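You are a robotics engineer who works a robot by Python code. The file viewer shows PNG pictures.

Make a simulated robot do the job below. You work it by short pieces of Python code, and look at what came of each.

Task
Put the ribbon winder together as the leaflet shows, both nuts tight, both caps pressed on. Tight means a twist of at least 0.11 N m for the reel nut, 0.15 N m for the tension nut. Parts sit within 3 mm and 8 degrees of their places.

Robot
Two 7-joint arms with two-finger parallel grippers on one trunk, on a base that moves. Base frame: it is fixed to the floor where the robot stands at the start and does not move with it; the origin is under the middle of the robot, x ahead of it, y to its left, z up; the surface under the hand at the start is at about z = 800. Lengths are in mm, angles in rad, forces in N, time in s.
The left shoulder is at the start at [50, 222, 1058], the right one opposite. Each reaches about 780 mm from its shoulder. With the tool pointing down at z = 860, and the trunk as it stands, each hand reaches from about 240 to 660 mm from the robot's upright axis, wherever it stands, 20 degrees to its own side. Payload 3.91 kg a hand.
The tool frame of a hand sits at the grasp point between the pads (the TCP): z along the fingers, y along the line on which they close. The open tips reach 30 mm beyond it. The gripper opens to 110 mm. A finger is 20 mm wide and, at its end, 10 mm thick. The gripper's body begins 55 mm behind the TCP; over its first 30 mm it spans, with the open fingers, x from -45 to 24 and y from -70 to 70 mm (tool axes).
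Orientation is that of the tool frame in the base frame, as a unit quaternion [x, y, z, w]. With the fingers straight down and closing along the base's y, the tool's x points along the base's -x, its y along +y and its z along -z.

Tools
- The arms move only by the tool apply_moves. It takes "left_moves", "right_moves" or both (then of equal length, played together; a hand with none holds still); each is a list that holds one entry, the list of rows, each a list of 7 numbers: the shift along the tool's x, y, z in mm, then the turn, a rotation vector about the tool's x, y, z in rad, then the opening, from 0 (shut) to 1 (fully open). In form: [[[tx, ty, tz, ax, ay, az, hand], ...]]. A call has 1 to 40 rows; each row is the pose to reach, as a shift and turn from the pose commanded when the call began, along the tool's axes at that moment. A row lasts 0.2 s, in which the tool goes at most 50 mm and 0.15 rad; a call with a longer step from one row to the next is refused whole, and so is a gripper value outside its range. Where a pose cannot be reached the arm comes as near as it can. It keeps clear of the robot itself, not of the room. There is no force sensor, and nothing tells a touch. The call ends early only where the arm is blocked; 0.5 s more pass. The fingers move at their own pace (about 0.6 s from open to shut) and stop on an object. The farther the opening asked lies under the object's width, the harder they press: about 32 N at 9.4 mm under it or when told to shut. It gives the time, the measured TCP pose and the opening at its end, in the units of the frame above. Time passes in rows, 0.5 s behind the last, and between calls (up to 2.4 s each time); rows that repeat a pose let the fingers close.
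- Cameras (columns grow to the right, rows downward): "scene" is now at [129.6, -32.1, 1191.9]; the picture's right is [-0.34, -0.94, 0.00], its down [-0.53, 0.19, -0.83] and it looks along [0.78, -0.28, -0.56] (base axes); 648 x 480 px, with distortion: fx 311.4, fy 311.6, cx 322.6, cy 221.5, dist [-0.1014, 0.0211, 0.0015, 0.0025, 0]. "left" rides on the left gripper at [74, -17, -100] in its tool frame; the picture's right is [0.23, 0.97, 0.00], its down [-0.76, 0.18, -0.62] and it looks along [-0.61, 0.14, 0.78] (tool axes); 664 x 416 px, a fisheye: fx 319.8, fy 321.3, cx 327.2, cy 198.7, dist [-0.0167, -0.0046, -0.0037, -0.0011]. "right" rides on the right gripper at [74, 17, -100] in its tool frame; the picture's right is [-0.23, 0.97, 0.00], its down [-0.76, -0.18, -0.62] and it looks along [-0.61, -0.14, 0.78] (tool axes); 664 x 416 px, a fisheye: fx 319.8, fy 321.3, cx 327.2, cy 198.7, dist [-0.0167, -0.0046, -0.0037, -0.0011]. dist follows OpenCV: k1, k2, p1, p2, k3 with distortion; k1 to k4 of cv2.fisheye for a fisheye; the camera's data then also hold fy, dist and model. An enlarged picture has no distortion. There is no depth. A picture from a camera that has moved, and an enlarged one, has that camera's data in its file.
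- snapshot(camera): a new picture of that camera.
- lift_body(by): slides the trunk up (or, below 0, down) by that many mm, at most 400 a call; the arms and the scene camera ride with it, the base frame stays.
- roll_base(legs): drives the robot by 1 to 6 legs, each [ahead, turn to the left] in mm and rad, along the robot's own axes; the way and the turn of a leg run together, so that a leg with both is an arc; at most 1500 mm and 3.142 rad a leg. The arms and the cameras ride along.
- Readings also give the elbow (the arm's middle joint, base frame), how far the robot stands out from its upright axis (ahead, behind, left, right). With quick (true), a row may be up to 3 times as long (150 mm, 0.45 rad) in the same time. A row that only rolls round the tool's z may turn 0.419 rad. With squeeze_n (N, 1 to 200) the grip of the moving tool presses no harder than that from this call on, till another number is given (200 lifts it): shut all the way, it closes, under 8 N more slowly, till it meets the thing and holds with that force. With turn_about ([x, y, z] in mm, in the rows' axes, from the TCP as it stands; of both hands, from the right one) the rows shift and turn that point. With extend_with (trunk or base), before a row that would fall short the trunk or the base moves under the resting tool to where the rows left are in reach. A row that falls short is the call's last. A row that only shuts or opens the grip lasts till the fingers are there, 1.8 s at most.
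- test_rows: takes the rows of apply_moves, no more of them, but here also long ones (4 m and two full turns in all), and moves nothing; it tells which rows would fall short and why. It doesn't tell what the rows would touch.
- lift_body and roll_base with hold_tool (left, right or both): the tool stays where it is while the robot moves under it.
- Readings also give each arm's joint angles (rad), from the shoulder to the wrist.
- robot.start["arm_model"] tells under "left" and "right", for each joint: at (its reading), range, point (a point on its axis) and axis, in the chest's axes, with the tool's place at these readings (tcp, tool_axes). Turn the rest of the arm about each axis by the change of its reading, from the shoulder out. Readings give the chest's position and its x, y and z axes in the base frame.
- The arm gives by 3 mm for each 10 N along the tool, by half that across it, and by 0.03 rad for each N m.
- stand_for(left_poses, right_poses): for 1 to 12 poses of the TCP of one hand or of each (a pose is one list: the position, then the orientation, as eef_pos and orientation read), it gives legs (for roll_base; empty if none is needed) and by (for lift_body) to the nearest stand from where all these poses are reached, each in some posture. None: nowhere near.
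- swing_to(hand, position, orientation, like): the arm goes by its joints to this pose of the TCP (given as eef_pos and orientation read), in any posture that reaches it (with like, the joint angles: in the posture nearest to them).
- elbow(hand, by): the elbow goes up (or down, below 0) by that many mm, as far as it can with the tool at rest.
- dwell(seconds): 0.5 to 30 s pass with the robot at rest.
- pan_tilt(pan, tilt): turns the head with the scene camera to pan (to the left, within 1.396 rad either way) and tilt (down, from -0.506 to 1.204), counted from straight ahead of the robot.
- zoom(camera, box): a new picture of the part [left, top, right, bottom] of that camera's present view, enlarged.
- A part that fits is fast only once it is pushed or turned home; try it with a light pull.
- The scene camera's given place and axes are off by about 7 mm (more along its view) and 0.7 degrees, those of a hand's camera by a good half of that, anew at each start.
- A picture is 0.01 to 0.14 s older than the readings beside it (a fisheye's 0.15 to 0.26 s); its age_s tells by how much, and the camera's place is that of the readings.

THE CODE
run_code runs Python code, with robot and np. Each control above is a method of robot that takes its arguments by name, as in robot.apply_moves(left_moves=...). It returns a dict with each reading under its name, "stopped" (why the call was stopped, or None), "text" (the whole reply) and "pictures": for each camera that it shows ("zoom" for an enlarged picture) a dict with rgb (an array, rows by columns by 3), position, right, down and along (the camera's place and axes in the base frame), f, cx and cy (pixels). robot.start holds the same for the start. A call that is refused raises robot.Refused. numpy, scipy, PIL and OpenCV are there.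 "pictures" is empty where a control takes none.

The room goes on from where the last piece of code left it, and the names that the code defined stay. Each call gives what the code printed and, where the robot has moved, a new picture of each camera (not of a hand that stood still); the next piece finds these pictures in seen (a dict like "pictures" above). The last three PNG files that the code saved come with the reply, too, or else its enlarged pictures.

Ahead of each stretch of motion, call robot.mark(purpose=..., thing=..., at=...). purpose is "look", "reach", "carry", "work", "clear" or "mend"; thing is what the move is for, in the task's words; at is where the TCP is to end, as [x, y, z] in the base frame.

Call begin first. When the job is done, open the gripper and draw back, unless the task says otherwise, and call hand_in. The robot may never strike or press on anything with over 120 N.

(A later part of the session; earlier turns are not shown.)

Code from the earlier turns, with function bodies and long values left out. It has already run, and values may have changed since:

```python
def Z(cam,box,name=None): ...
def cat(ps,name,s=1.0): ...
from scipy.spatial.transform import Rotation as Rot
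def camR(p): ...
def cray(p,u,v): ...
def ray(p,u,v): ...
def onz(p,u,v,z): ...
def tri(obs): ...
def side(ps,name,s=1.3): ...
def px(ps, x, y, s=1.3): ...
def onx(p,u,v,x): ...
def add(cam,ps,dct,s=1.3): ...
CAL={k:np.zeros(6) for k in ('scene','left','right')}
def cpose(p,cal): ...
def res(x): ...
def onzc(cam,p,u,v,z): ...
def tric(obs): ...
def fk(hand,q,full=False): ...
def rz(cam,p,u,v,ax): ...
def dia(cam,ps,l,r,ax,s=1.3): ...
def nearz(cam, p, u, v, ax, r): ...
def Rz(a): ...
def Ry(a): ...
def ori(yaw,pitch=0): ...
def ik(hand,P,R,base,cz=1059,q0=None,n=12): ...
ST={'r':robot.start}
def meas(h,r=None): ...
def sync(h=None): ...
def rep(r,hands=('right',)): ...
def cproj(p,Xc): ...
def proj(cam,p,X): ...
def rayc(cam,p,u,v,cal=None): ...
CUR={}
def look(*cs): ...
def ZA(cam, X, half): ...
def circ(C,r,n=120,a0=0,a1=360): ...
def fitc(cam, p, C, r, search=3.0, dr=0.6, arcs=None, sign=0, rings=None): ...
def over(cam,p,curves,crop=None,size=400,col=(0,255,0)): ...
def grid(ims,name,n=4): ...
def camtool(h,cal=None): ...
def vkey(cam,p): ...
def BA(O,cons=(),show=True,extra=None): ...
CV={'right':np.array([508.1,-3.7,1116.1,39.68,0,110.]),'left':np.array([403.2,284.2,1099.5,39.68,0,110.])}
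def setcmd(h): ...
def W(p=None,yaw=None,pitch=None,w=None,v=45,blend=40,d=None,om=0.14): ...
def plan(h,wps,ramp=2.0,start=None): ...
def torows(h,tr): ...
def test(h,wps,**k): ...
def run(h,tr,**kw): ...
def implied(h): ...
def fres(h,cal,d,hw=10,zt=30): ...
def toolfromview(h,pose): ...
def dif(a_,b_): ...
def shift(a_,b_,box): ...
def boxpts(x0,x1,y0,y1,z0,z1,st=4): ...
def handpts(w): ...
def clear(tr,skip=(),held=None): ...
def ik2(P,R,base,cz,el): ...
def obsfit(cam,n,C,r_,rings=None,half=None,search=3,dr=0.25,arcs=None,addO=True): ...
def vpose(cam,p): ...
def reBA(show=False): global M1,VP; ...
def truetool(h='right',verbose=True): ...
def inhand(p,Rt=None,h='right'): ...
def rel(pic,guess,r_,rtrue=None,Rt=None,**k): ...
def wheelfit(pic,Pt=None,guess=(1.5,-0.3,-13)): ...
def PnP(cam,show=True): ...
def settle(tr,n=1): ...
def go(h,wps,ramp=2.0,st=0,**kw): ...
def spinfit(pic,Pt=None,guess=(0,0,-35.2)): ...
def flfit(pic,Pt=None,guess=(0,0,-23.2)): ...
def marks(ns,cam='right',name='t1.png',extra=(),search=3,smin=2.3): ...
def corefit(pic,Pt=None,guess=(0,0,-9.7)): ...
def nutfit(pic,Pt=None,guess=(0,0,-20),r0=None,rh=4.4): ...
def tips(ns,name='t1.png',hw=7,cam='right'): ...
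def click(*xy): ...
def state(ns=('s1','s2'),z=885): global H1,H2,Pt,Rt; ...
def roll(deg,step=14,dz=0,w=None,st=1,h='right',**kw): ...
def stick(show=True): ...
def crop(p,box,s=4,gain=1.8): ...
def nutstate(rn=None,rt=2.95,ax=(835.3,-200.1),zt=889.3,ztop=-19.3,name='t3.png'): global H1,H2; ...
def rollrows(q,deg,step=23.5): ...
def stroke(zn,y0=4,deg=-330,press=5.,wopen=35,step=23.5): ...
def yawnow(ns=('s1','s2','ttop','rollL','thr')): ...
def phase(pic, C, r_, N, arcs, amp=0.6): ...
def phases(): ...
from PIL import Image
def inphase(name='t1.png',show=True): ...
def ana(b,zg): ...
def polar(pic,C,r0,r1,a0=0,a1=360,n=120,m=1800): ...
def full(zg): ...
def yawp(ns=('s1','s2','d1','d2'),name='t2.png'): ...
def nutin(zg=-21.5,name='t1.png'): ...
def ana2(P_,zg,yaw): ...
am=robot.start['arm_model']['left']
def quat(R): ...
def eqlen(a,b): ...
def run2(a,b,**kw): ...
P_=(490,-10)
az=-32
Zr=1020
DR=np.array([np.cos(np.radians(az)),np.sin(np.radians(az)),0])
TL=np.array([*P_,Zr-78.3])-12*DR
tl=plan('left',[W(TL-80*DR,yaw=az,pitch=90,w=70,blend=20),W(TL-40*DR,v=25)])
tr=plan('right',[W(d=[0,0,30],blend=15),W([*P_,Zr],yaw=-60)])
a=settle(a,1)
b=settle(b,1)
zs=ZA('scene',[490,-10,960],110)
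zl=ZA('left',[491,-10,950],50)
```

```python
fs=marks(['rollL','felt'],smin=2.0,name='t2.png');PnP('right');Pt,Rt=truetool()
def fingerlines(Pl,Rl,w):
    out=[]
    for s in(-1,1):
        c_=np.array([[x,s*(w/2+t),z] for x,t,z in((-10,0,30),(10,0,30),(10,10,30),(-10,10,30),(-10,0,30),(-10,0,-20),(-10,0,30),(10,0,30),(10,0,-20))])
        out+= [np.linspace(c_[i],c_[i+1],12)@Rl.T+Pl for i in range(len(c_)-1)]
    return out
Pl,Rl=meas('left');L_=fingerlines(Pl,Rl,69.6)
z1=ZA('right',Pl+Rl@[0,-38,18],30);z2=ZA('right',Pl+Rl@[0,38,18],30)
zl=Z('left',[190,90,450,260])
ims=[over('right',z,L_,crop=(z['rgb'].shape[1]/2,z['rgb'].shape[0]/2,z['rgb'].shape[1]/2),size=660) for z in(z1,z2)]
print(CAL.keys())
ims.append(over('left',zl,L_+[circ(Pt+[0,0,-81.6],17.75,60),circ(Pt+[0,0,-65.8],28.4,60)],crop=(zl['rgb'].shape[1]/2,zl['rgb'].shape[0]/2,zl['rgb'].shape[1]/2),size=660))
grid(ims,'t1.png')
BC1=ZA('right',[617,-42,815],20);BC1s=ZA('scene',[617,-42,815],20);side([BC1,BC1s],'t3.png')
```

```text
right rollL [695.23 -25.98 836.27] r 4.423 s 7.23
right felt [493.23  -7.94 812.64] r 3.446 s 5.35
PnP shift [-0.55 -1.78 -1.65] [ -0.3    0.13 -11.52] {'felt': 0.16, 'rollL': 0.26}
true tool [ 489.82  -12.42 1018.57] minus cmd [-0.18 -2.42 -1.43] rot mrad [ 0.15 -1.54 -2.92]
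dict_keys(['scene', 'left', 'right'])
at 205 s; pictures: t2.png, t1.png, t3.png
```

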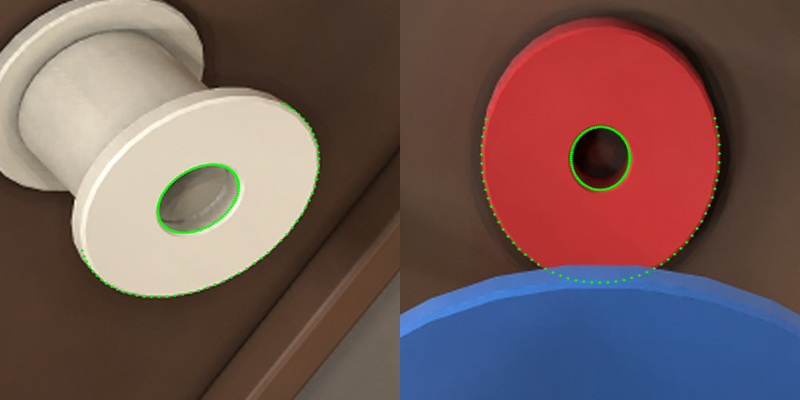

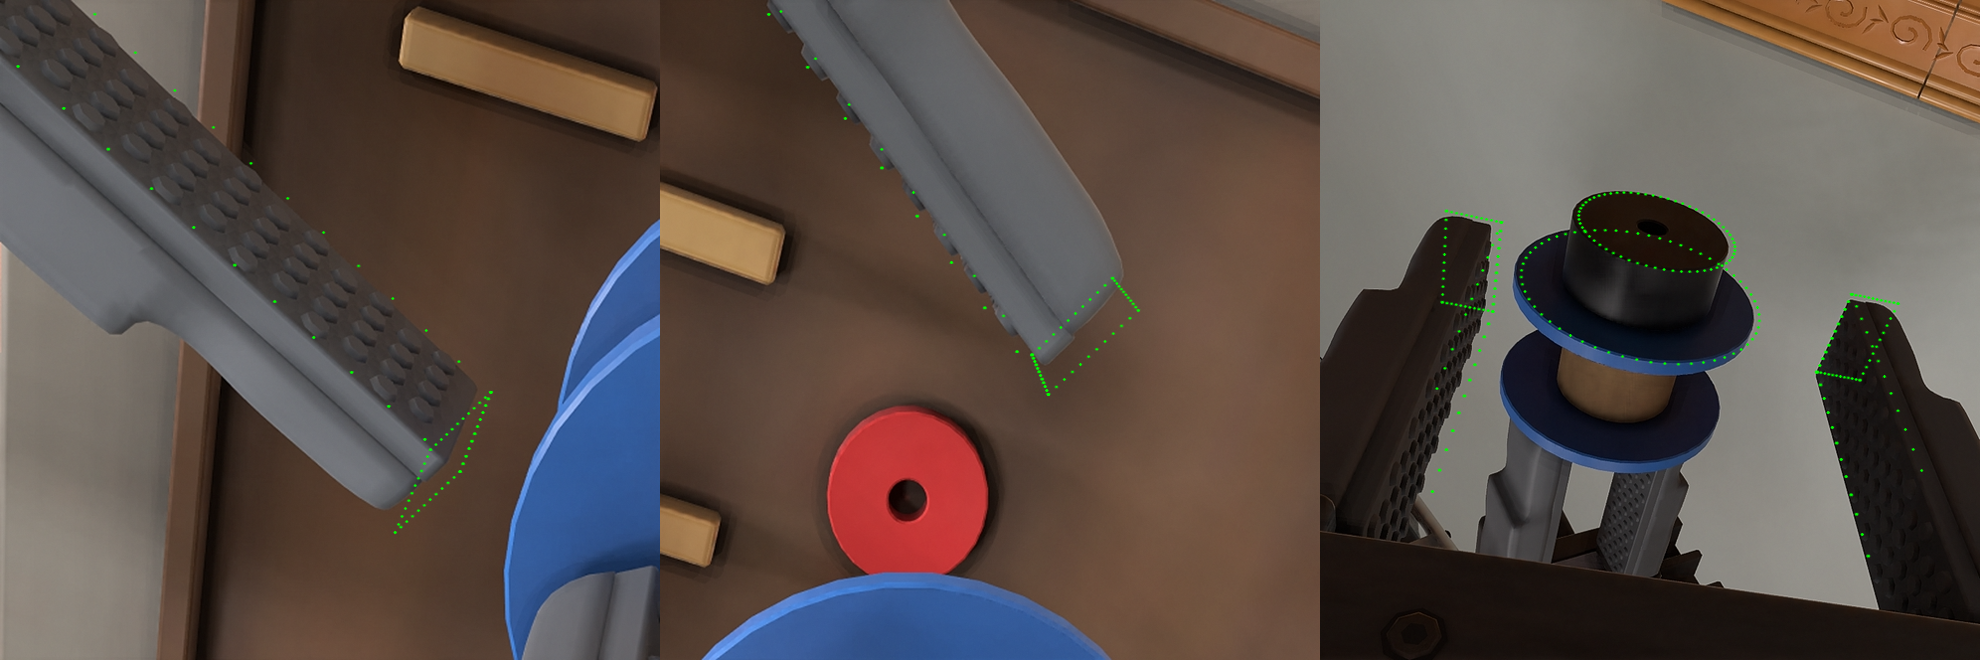

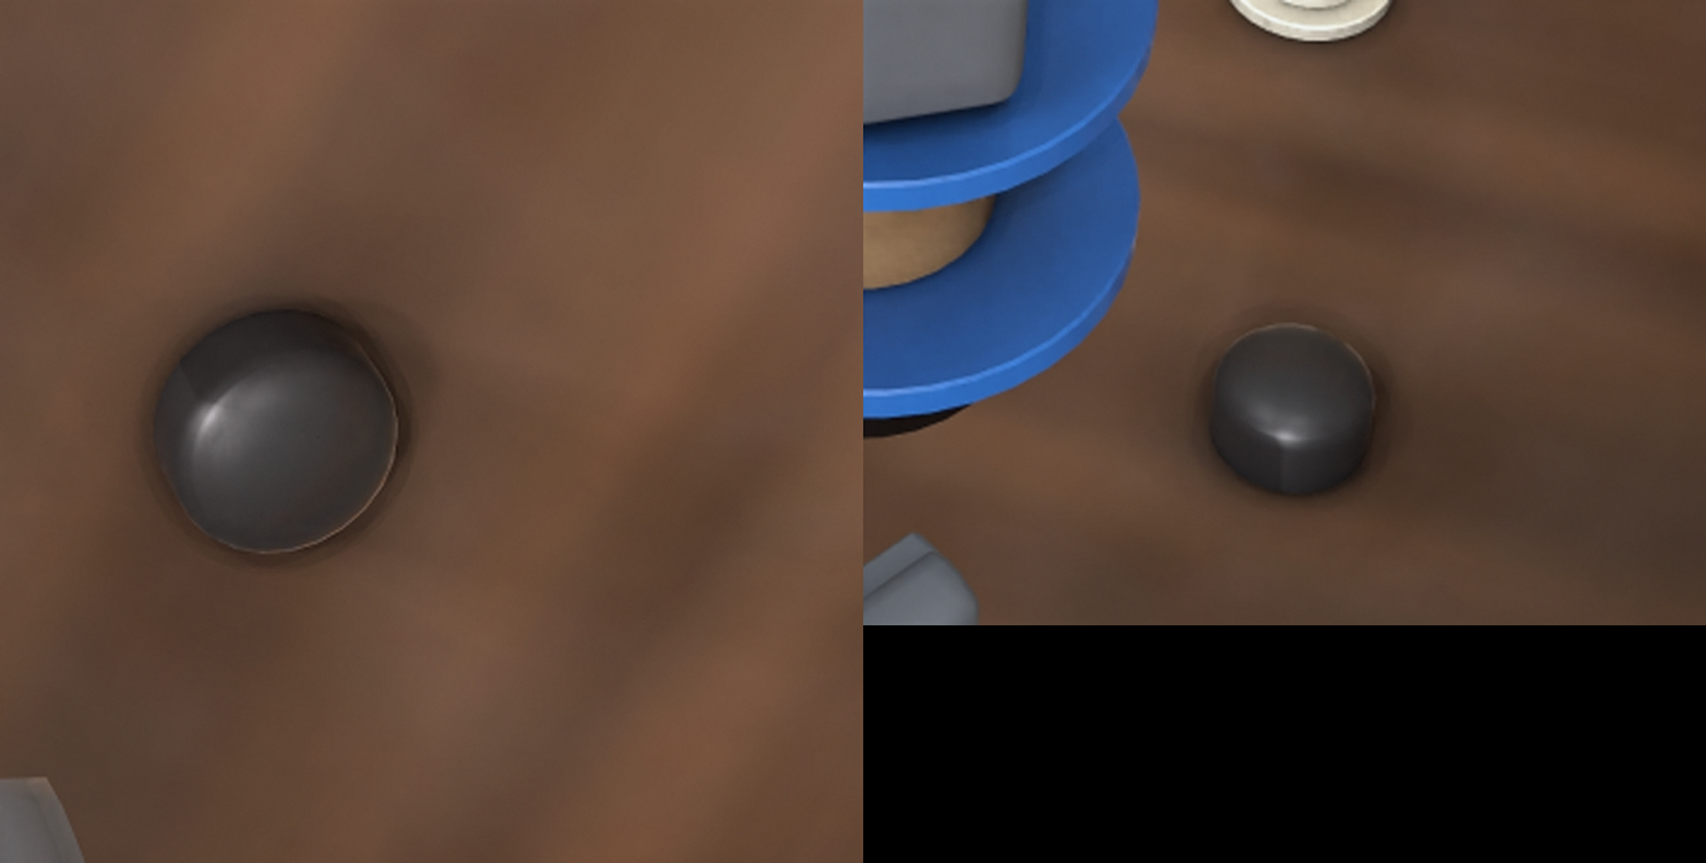

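```python
YL=ori(-32,90)[:,1];print(YL)
T2=CV['left'][:3]+41*DR-3.0*YL+[0,0,-0.7]
robot.mark(purpose='reach',thing='spindle roller (hold it with the left hand)',at=[float(x) for x in T2])
go('left',[W(T2,w=52,v=18)],ramp=1.5)
go('left',[W(w=0)],ramp=0)
rep(ST['r'])
look('scene','left','right');nutin(-17,'t2.png');PH8=inphase(show=False);ana2(PH8,3.5,-60)
zl=Z('left',[230,110,430,290]);zs=ZA('scene',[490,-10,960],70);side([zs,zl],'t1.png');L0=zl
```

```text
[0.53 0.85 0.  ]
t=206.2 left pos [479.6  -6.2 940.9] err [ 0.52  0.52 -0.1 ] rot err(mrad) [-0.39 -1.36  5.79] w 52.3 q [ 1.07 -0.34 -1.91  1.01 -2.58 -0.46 -2.52] elbow [  54.1  147.4 1050.7] chest z 1187.7
t=207.0 left pos [479.3  -5.9 940.9] err [ 0.22  0.82 -0.1 ] rot err(mrad) [-0.39 -1.36  5.79] w 34.5 q [ 1.07 -0.34 -1.91  1.01 -2.58 -0.46 -2.52] elbow [  54.1  147.4 1050.7] chest z 1187.7
t=207.0 right pos [ 488.9  -11.  1020.2] err [-1.1 -1.   0.2] rot err(mrad) [-1.73  1.    4.44] w 26.2 q [ 0.65  1.68 -0.6   2.31 -1.47  1.55 -0.21] elbow [ 558.4 -291.2 1213.5] chest z 1187.7
nut rel TCP (base axes) [  0.17  -0.03 -16.93] fit [  0.18  -0.07 -17.  ] 12.94 tip above nut 6.9 0.02
nut [ -2.32   0.35 -20.5 ] 13.3 tip [ -0.59  -0.59 -13.9 ] flange [ -0.16   0.05 -36.7 ] 28.5
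flange {32: (0.018, 10.46), 40: (0.026, 3.87), 48: (0.014, 0.82)} thread {16: (0.003, 8.29)}
yaw -60 nut [ -0.11  -0.13 -16.93] tip 6.9 lowfl [  0.59  -0.33 -46.  ] 28.35 upfl [  1.28  -0.06 -16.2 ] 28.25 world phases: nut 1.4 thread 3.1 flange 3.2
at 207 s; pictures: scene, left, t2.png, t1.png
```

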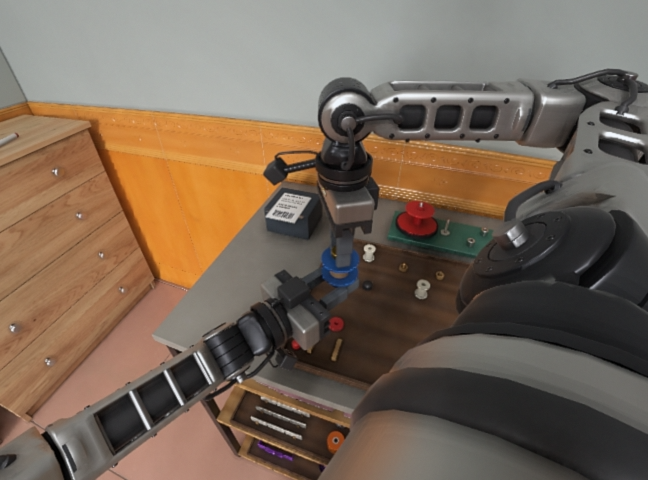

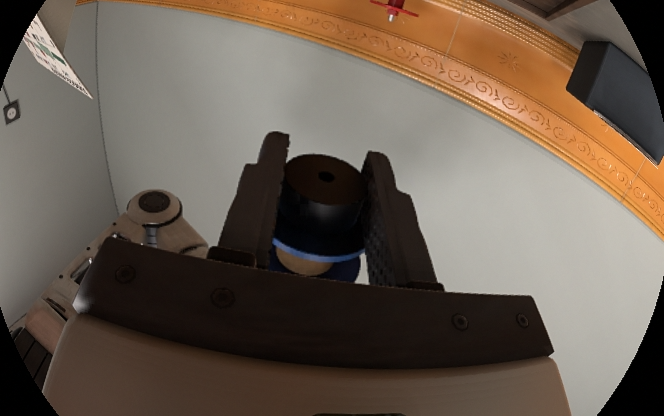

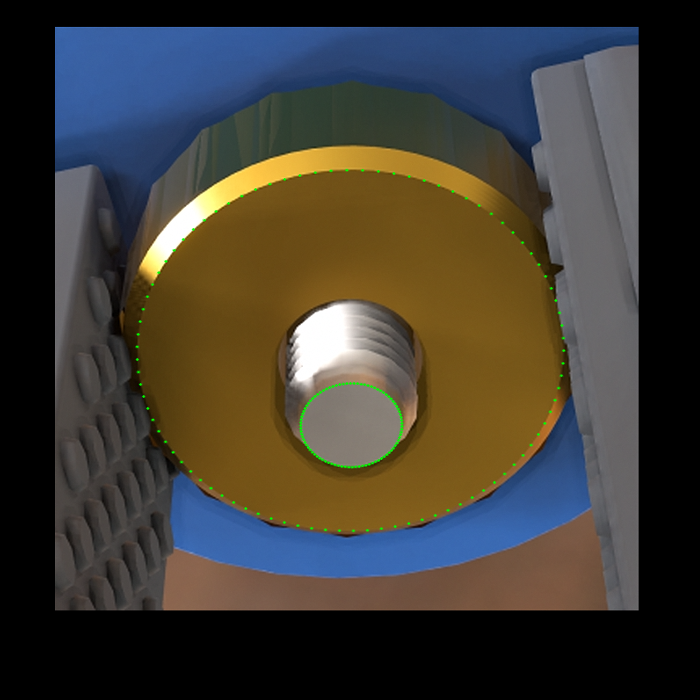

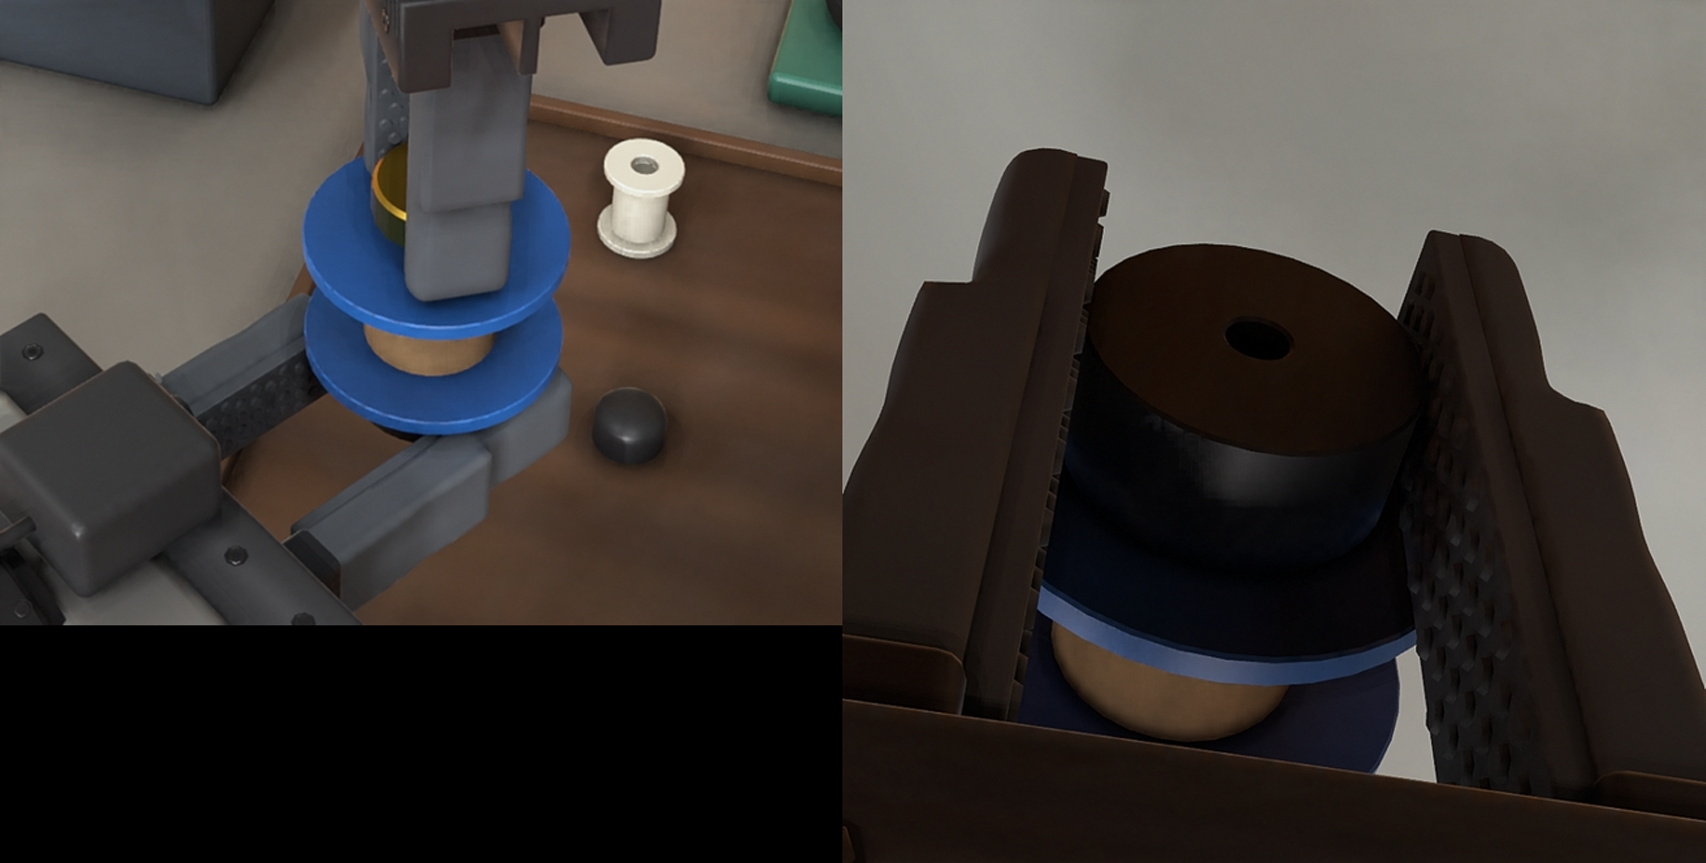

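```python
BG0=Z('left',[420,30,540,130]);BG0b=Z('left',[30,10,130,130])
robot.mark(purpose='work',thing='reel nut: turn tight while the left hand holds the spindle',at=[490,-10,1020])
roll(-80,step=14,st=3,squeeze_n=25)
rep(ST['r'],('left',))
def gauge():
    look('left');b1=Z('left',[420,30,540,130]);b2=Z('left',[30,10,130,130]);H_,W_=b1['rgb'].shape[:2];H2_,W2_=b2['rgb'].shape[:2]
    s1_,c1=shift(BG0,b1,(60,60,W_-60,H_-60));s2_,c2=shift(BG0b,b2,(60,60,W2_-60,H2_-60));print('left bg shift mrad',1000*s1_/b1['f'],c1,1000*s2_/b2['f'],c2)
gauge()
look('scene','right');nutin(-17,'t2.png');PH9=inphase(show=False);ana2(PH9,3.5,CV['right'][3])
zl=Z('left',[230,110,430,290]);side([L0,zl],'t1.png')
```

```text
t=209.1 right pos [ 489.3  -11.3 1020.3] err [-0.7 -1.3  0.3] rot err(mrad) [ 3.93 -4.96  8.64] w 26.9 q [ 0.61  1.69 -0.57  2.31 -1.47  1.54  1.18] elbow [ 556.4 -292.9 1215.3] chest z 1187.7
t=209.1 left pos [479.6  -6.3 940.3] err [ 0.52  0.42 -0.7 ] rot err(mrad) [ 0.19 -4.47  0.93] w 34.5 q [ 1.08 -0.34 -1.91  1.01 -2.58 -0.47 -2.51] elbow [  55.5  146.1 1050. ] chest z 1187.7
left bg shift mrad [8.14 4.78] 0.99 [39.97 13.31] 0.955
nut rel TCP (base axes) [ -0.41  -0.5  -17.32] fit [ -0.23  -0.4  -17.  ] 12.9 tip above nut 6.87 0.03
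nut [ -1.01   0.08 -20.5 ] 13.3 tip [  2.09   0.56 -13.9 ] flange [ -0.8    0.09 -36.7 ] 28.5
flange {32: (0.008, 7.28), 40: (0.028, 7.64), 48: (0.015, 5.45)} thread {16: (0.021, 2.16)}
yaw -140.0 nut [ -0.62  -0.12 -17.29] tip 6.87 lowfl [  0.8   -0.47 -46.  ] 28.36 upfl [  1.    -0.14 -16.2 ] 28.28 world phases: nut 0.8 thread 0.8 flange 8.3
at 209 s; pictures: scene, right, left, t2.png, t1.png
```

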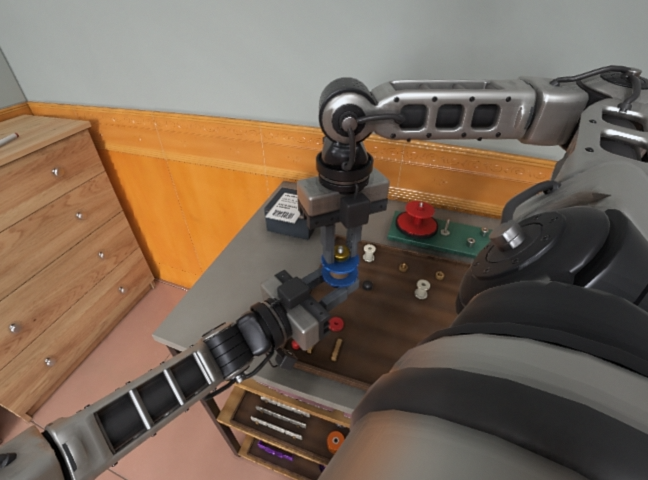

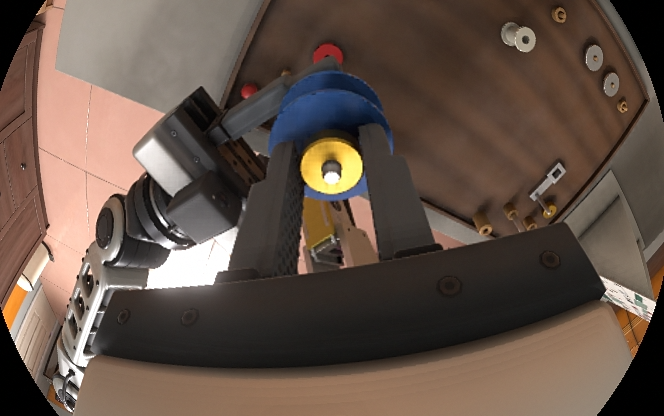

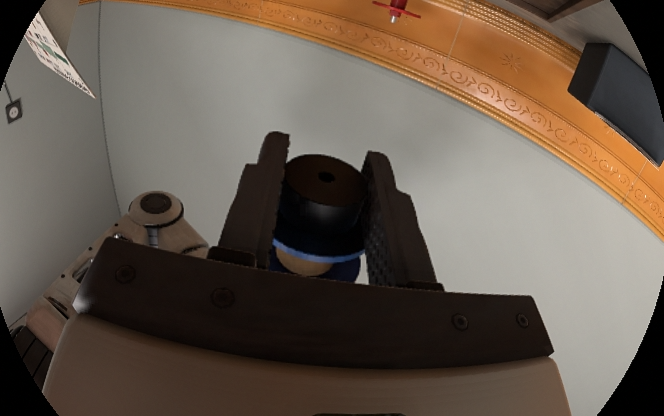

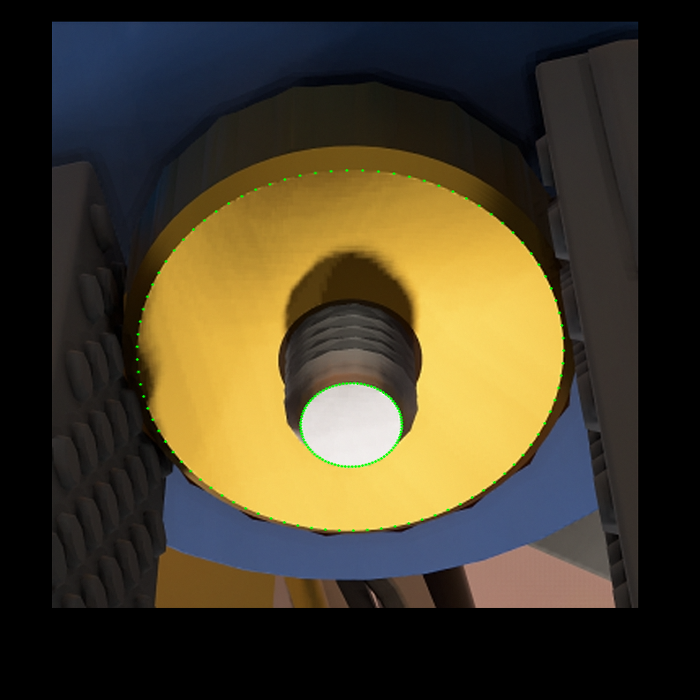

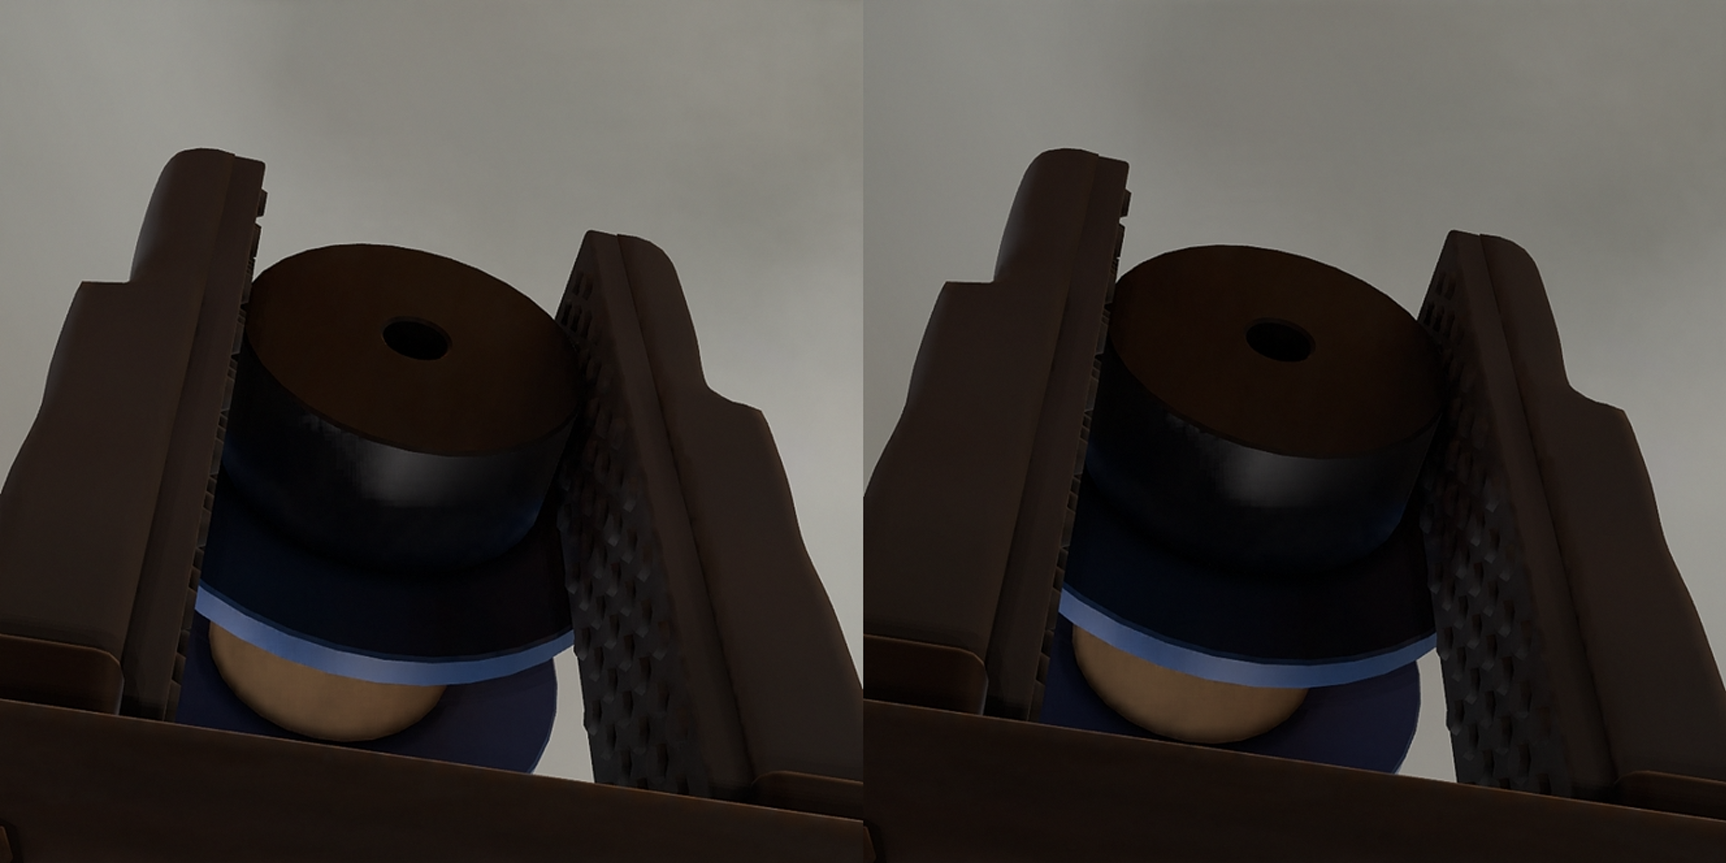

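```python
roll(-30,step=10,st=3,squeeze_n=200)
rep(ST['r'],('left',))
gauge()
look('scene','right');nutin(-17,'t1.png');PH10=inphase(show=False);ana2(PH10,3.5,CV['right'][3])
yawp(('rollR','d1','d2','nut2','felt','rollL'))
LB=[Z('left',b_) for b_ in([420,30,540,130],[30,10,130,130],[340,0,440,60],[560,30,660,150])];LRAW=CUR['left'];RRAW=CUR['right']
side(LB,'t3.png',.7)
RC1=ZA('right',[425,47,812],20)
```

```text
t=210.6 right pos [ 489.4  -11.1 1020.2] err [-0.6 -1.1  0.2] rot err(mrad) [-3.64 -4.33  9.68] w 26.9 q [ 0.6   1.69 -0.56  2.31 -1.47  1.54  1.71] elbow [ 562.1 -291.1 1215. ] chest z 1187.7
t=210.6 left pos [480.   -5.9 940.2] err [ 0.92  0.82 -0.8 ] rot err(mrad) [-3.69  2.53  0.93] w 34.5 q [ 1.08 -0.34 -1.92  1.   -2.58 -0.47 -2.51] elbow [  55.6  147.4 1051.5] chest z 1187.7
left bg shift mrad [4.18 9.73] 0.944 [38.44 10.7 ] 0.953
nut rel TCP (base axes) [ -0.2   -0.13 -17.45] fit [  0.09  -0.14 -17.  ] 12.88 tip above nut 6.92 0.07
nut [ -2.14   0.29 -20.5 ] 13.29 tip [ -1.52  -0.78 -13.9 ] flange [ -0.35  -0.16 -36.7 ] 28.5
flange {32: (0.006, 0.61), 40: (0.022, 0.65), 48: (0.006, 4.53)} thread {16: (0.013, 14.81)}
yaw -170.0 nut [ -0.2   -0.09 -17.44] tip 6.92 lowfl [  0.9   -0.59 -46.  ] 28.44 upfl [  1.04  -0.32 -16.2 ] 28.25 world phases: nut 4.1 thread 22.2 flange 8.0
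rollR out of view
d1 out of view
d2 out of view
right nut2 [ 480.67 -384.45  822.22] r 3.363 s 5.48
right felt [493.04  -9.27 812.64] r 3.419 s 4.63
rollL out of view
PnP shift [-0.98 -0.27  0.15] [-0.23  0.67 -0.4 ] {'felt': 0.01, 'nut2': 0.02}
true tool [ 489.87  -11.5  1019.73] minus cmd [-0.13 -1.5  -0.27] rot mrad [ 0.34 -4.17 11.21]
at 211 s; pictures: scene, right, left, t1.png, t2.png, t3.png
```

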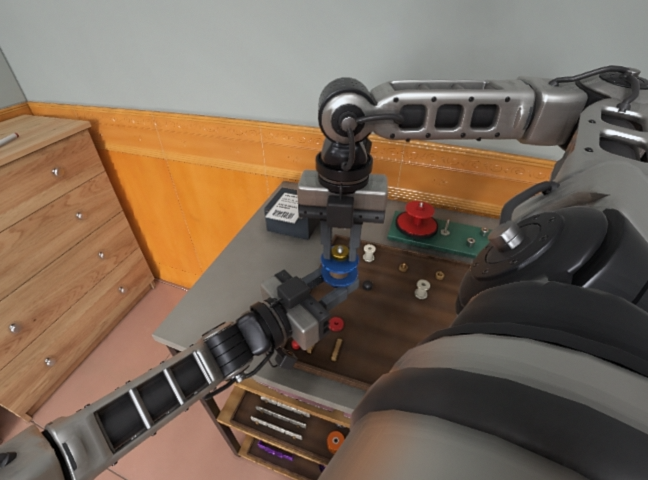

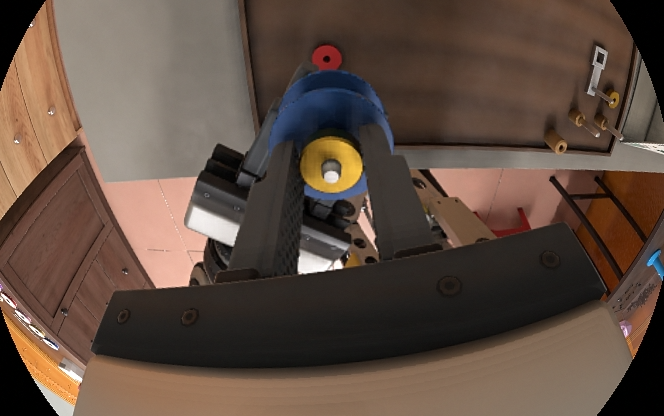

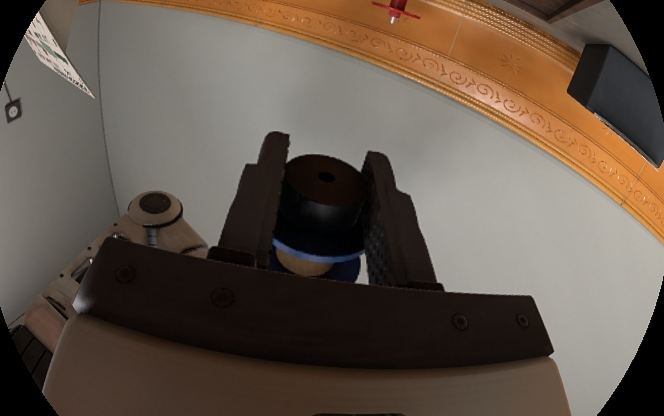

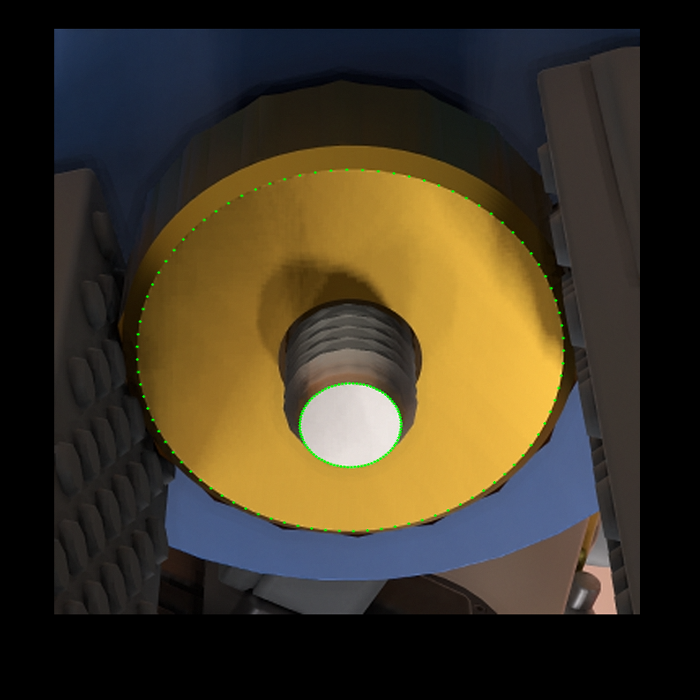

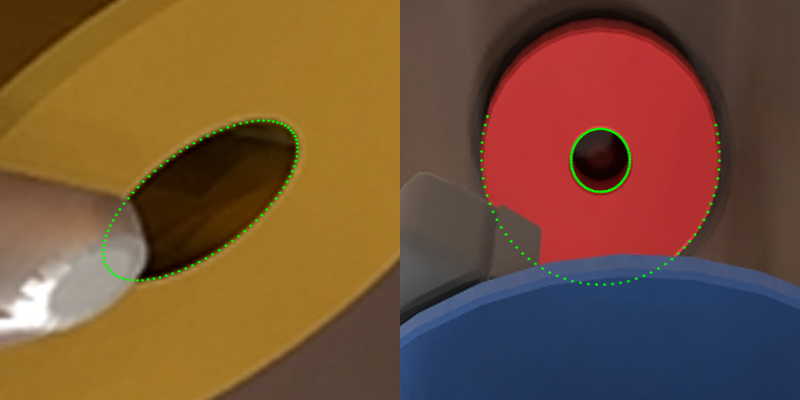

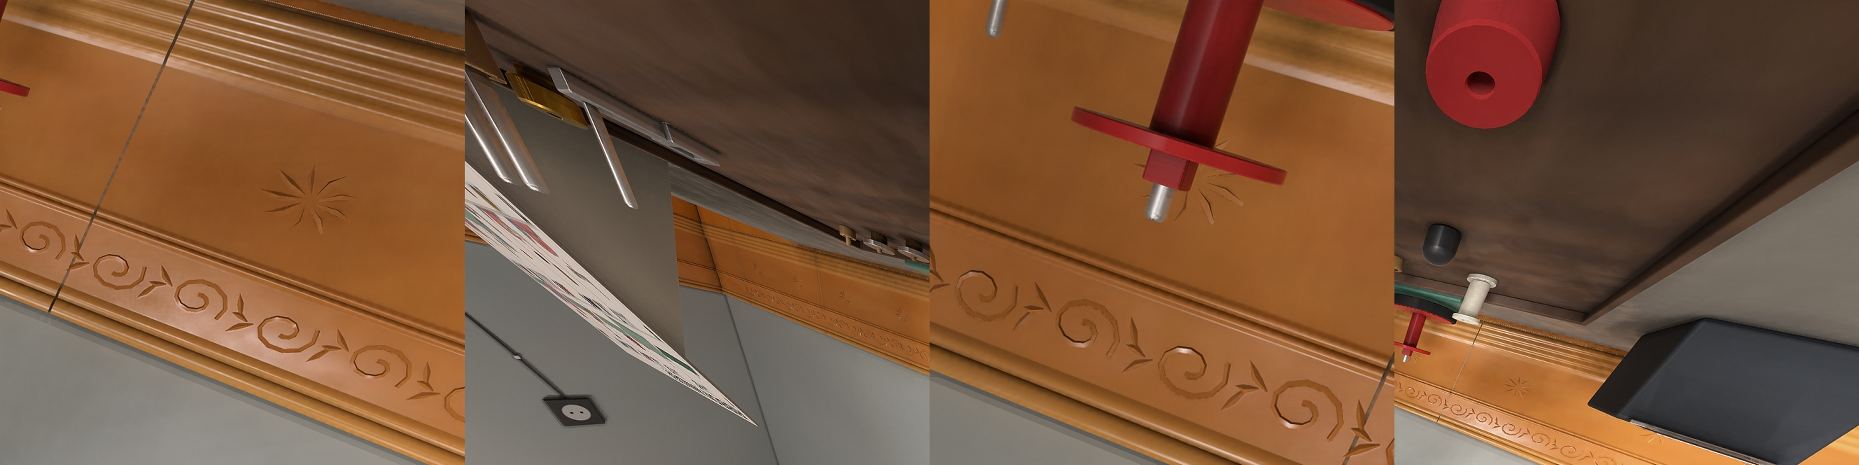

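```python
robot.mark(purpose='clear',thing='spindle roller (left hand lets go)',at=[float(x) for x in CV['left'][:3]-60*DR])
go('left',[W(w=60)],ramp=0,st=1)
rep(ST['r'])
gauge();yawp(('nut2','felt'))
look('scene');nutin(-17,'t1.png');PH11=inphase(show=False);ana2(PH11,3.5,CV['right'][3])
LB2=[Z('left',b_) for b_ in([420,30,540,130],[30,10,130,130],[340,0,440,60])]
for a_,b_ in zip(LB,LB2):
    H_,W_=a_['rgb'].shape[:2];s_,c_=shift(a_,b_,(80,80,W_-80,H_-80));print(1000*s_/a_['f'],c_,a_['right'],a_['down'],a_['along'])
```

```text
t=211.6 left pos [480.   -6.1 940.4] err [ 0.92  0.62 -0.6 ] rot err(mrad) [-3.69  2.53 -1.79] w 59.8 q [ 1.08 -0.34 -1.92  1.   -2.58 -0.47 -2.5 ] elbow [  55.6  147.4 1051.5] chest z 1187.7
t=211.6 right pos [ 489.3  -10.8 1019.7] err [-0.7 -0.8 -0.3] rot err(mrad) [ 2.34 -3.81  7.69] w 26.9 q [ 0.6   1.69 -0.56  2.31 -1.47  1.54  1.71] elbow [ 562.1 -291.1 1215. ] chest z 1187.7
left bg shift mrad [6.31 9.34] 0.95 [39.21  7.82] 0.955
right nut2 [ 481.02 -384.62  822.22] r 3.362 s 5.52
right felt [493.48  -9.64 812.64] r 3.424 s 4.83
PnP shift [-1.29  0.05  0.34] [-0.06  0.89 -0.23] {'felt': 0.02, 'nut2': 0.01}
true tool [ 489.63  -11.   1018.98] minus cmd [-0.37 -1.   -1.02] rot mrad [ 2.08 -4.75  7.25]
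nut rel TCP (base axes) [ -0.2   -0.13 -17.45] fit [  0.09  -0.14 -17.  ] 12.89 tip above nut 6.96 0.07
nut [ -2.13   0.31 -20.5 ] 13.3 tip [ -1.15   1.27 -13.9 ] flange [ -0.34  -0.04 -36.7 ] 28.5
flange {32: (0.01, 10.75), 40: (0.029, 0.92), 48: (0.013, 5.11)} thread {16: (0.007, 10.26)}
yaw -170.0 nut [ -0.2   -0.09 -17.43] tip 6.96 lowfl [  0.94  -0.62 -46.  ] 28.41 upfl [  1.03  -0.32 -16.2 ] 28.26 world phases: nut 3.9 thread 0.3 flange 8.2
[ 2.21 -0.44] 0.993 [ 0.52  0.82 -0.23] [-0.43  0.48  0.76] [ 0.74 -0.29  0.61]
[ 0.8  -2.78] 0.997 [ 0.52  0.82 -0.23] [-0.43  0.48  0.76] [ 0.74 -0.29  0.61]
[ 2.05 -0.73] 0.995 [ 0.52  0.82 -0.23] [-0.43  0.48  0.76] [ 0.74 -0.29  0.61]
at 212 s; pictures: scene, left, t2.png, t1.png
```

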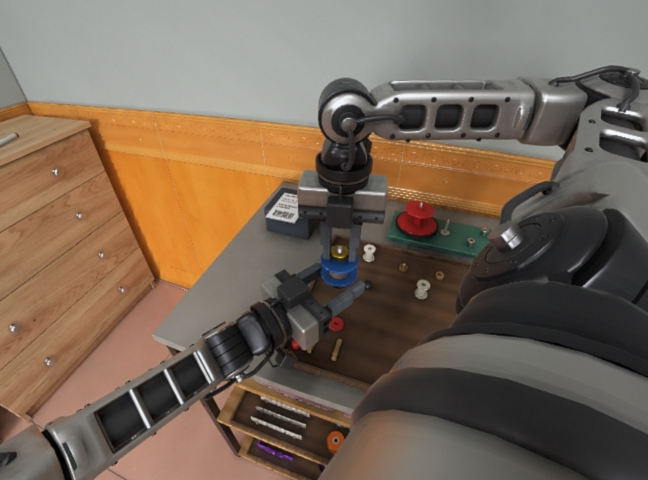

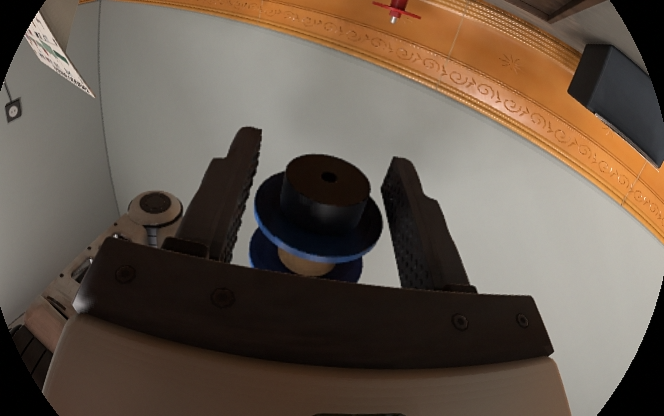

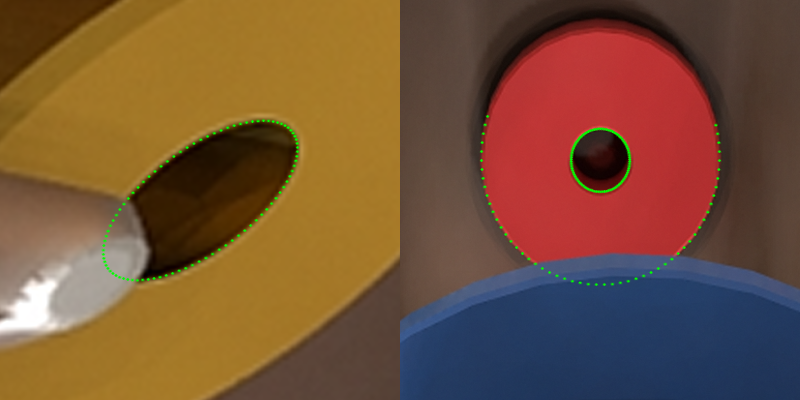

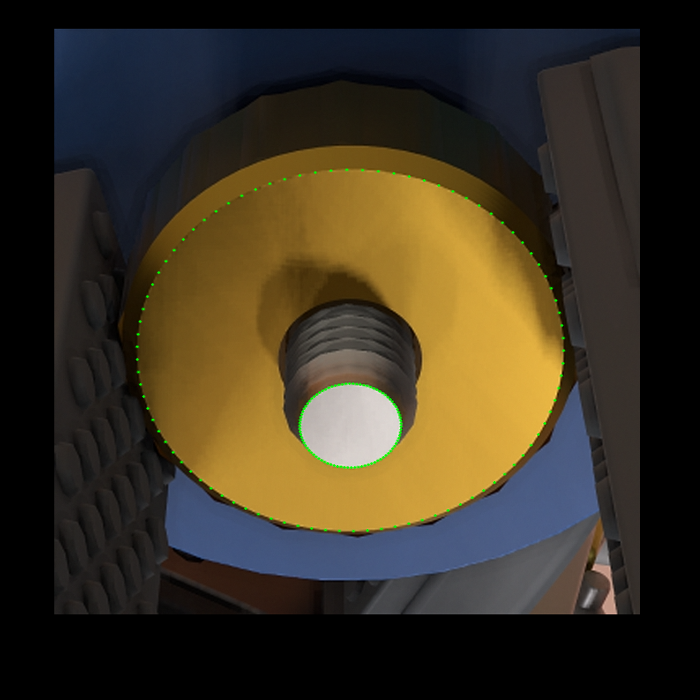

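```python
tl=plan('left',[W(d=-70*DR+[0,0,-2],v=30,blend=25),W([270,200,1040],w=80)])
tr=plan('right',[W(d=50*DR+[0,0,4],v=35,blend=25),W([825,-201,975],yaw=-180,blend=25),W([833.4,-201.3,945.5],v=15)])
print(len(tl),len(tr));tl=settle(tl,len(tr)-len(tl));a=settle(tl,1);b=settle(tr,1)
print(robot.test_rows(left_moves=[torows('left',a)],right_moves=[torows('right',b)])['text'])
heldreel=np.array([[r_*np.cos(a_),r_*np.sin(a_),z] for r_,z in((18,82),(29,66),(29,33)) for a_ in np.linspace(0,6.283,24)])
clear(b,skip=('spindle','spindleT','fl1','fl2','core'),held=heldreel)
print(np.round(np.hstack([a,b]),0))
```

```text
10 13
every row is in reach
clearance [('wheelU', 11.4), ('wheel', 33.6), ('wheelS', 37.2), ('p1', 40.9), ('s1', 49.7)]
[[ 473.   -3.  941.  -32.   90.   60.  497.  -14. 1021. -170.    0.    0.]
 [ 455.    8.  940.  -32.   90.   60.  518.  -28. 1023. -170.    0.    0.]
 [ 429.   25.  940.  -32.   90.   60.  553.  -48. 1021. -171.    0.    0.]
 [ 402.   50.  951.  -32.   90.   62.  590.  -69. 1014. -172.    0.    0.]
 [ 376.   80.  969.  -32.   90.   66.  628.  -90. 1008. -173.    0.    0.]
 [ 349.  110.  987.  -32.   90.   69.  666. -112. 1002. -175.    0.    0.]
 [ 322.  141. 1005.  -32.   90.   73.  704. -133.  995. -176.    0.    0.]
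 [ 296.  171. 1023.  -32.   90.   77.  742. -154.  989. -177.    0.    0.]
 [ 276.  193. 1036.  -32.   90.   79.  780. -176.  983. -178.    0.    0.]
 [ 270.  200. 1040.  -32.   90.   80.  816. -196.  975. -180.    0.    0.]
 [ 270.  200. 1040.  -32.   90.   80.  829. -201.  959. -180.    0.    0.]
 [ 270.  200. 1040.  -32.   90.   80.  832. -201.  949. -180.    0.    0.]
 [ 270.  200. 1040.  -32.   90.   80.  833. -201.  946. -180.    0.    0.]
 [ 270.  200. 1040.  -32.   90.   80.  833. -201.  946. -180.    0.    0.]]
at 212 s; pictures: scene
```

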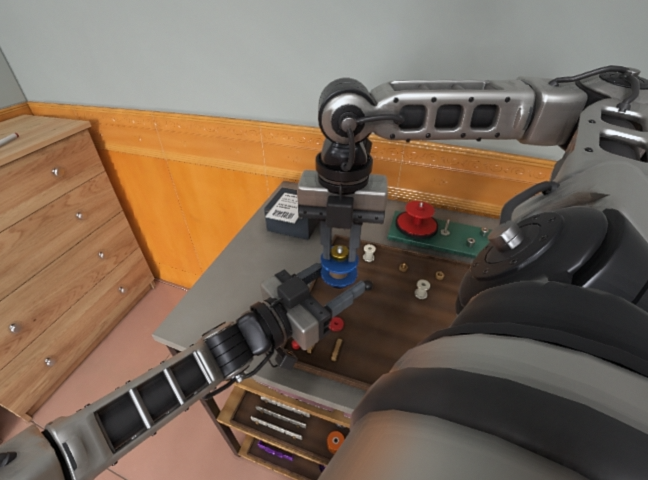

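```python
look('left')
for n,X in(('bc',[617,-42,815]),('rc',[425,47,812]),('crank',[507,-342,815]),('p1',[837,-126.5,885]),('handle',[411,-288,825])): print(n,proj('left',CUR['left'],X))
LZ1=Z('left',[377,0,417,32]);LZ2=Z('left',[560,30,660,150]);LZ3=Z('left',[30,10,130,130])
side([LZ1,LZ2],'t1.png',1.4);side([RC1],'t2.png',1)
Image.fromarray(LZ3['rgb']).resize((1328,1328),Image.BICUBIC).save('t3.png')
```

```text
bc [[427.97 -50.8 ]]
rc [[608.48 -97.41]]
crank [[ 98.19 -64.81]]
p1 [[394.82  18.14]]
handle [[ 24.97 -45.13]]
at 212 s; pictures: t1.png, t2.png, t3.png
```

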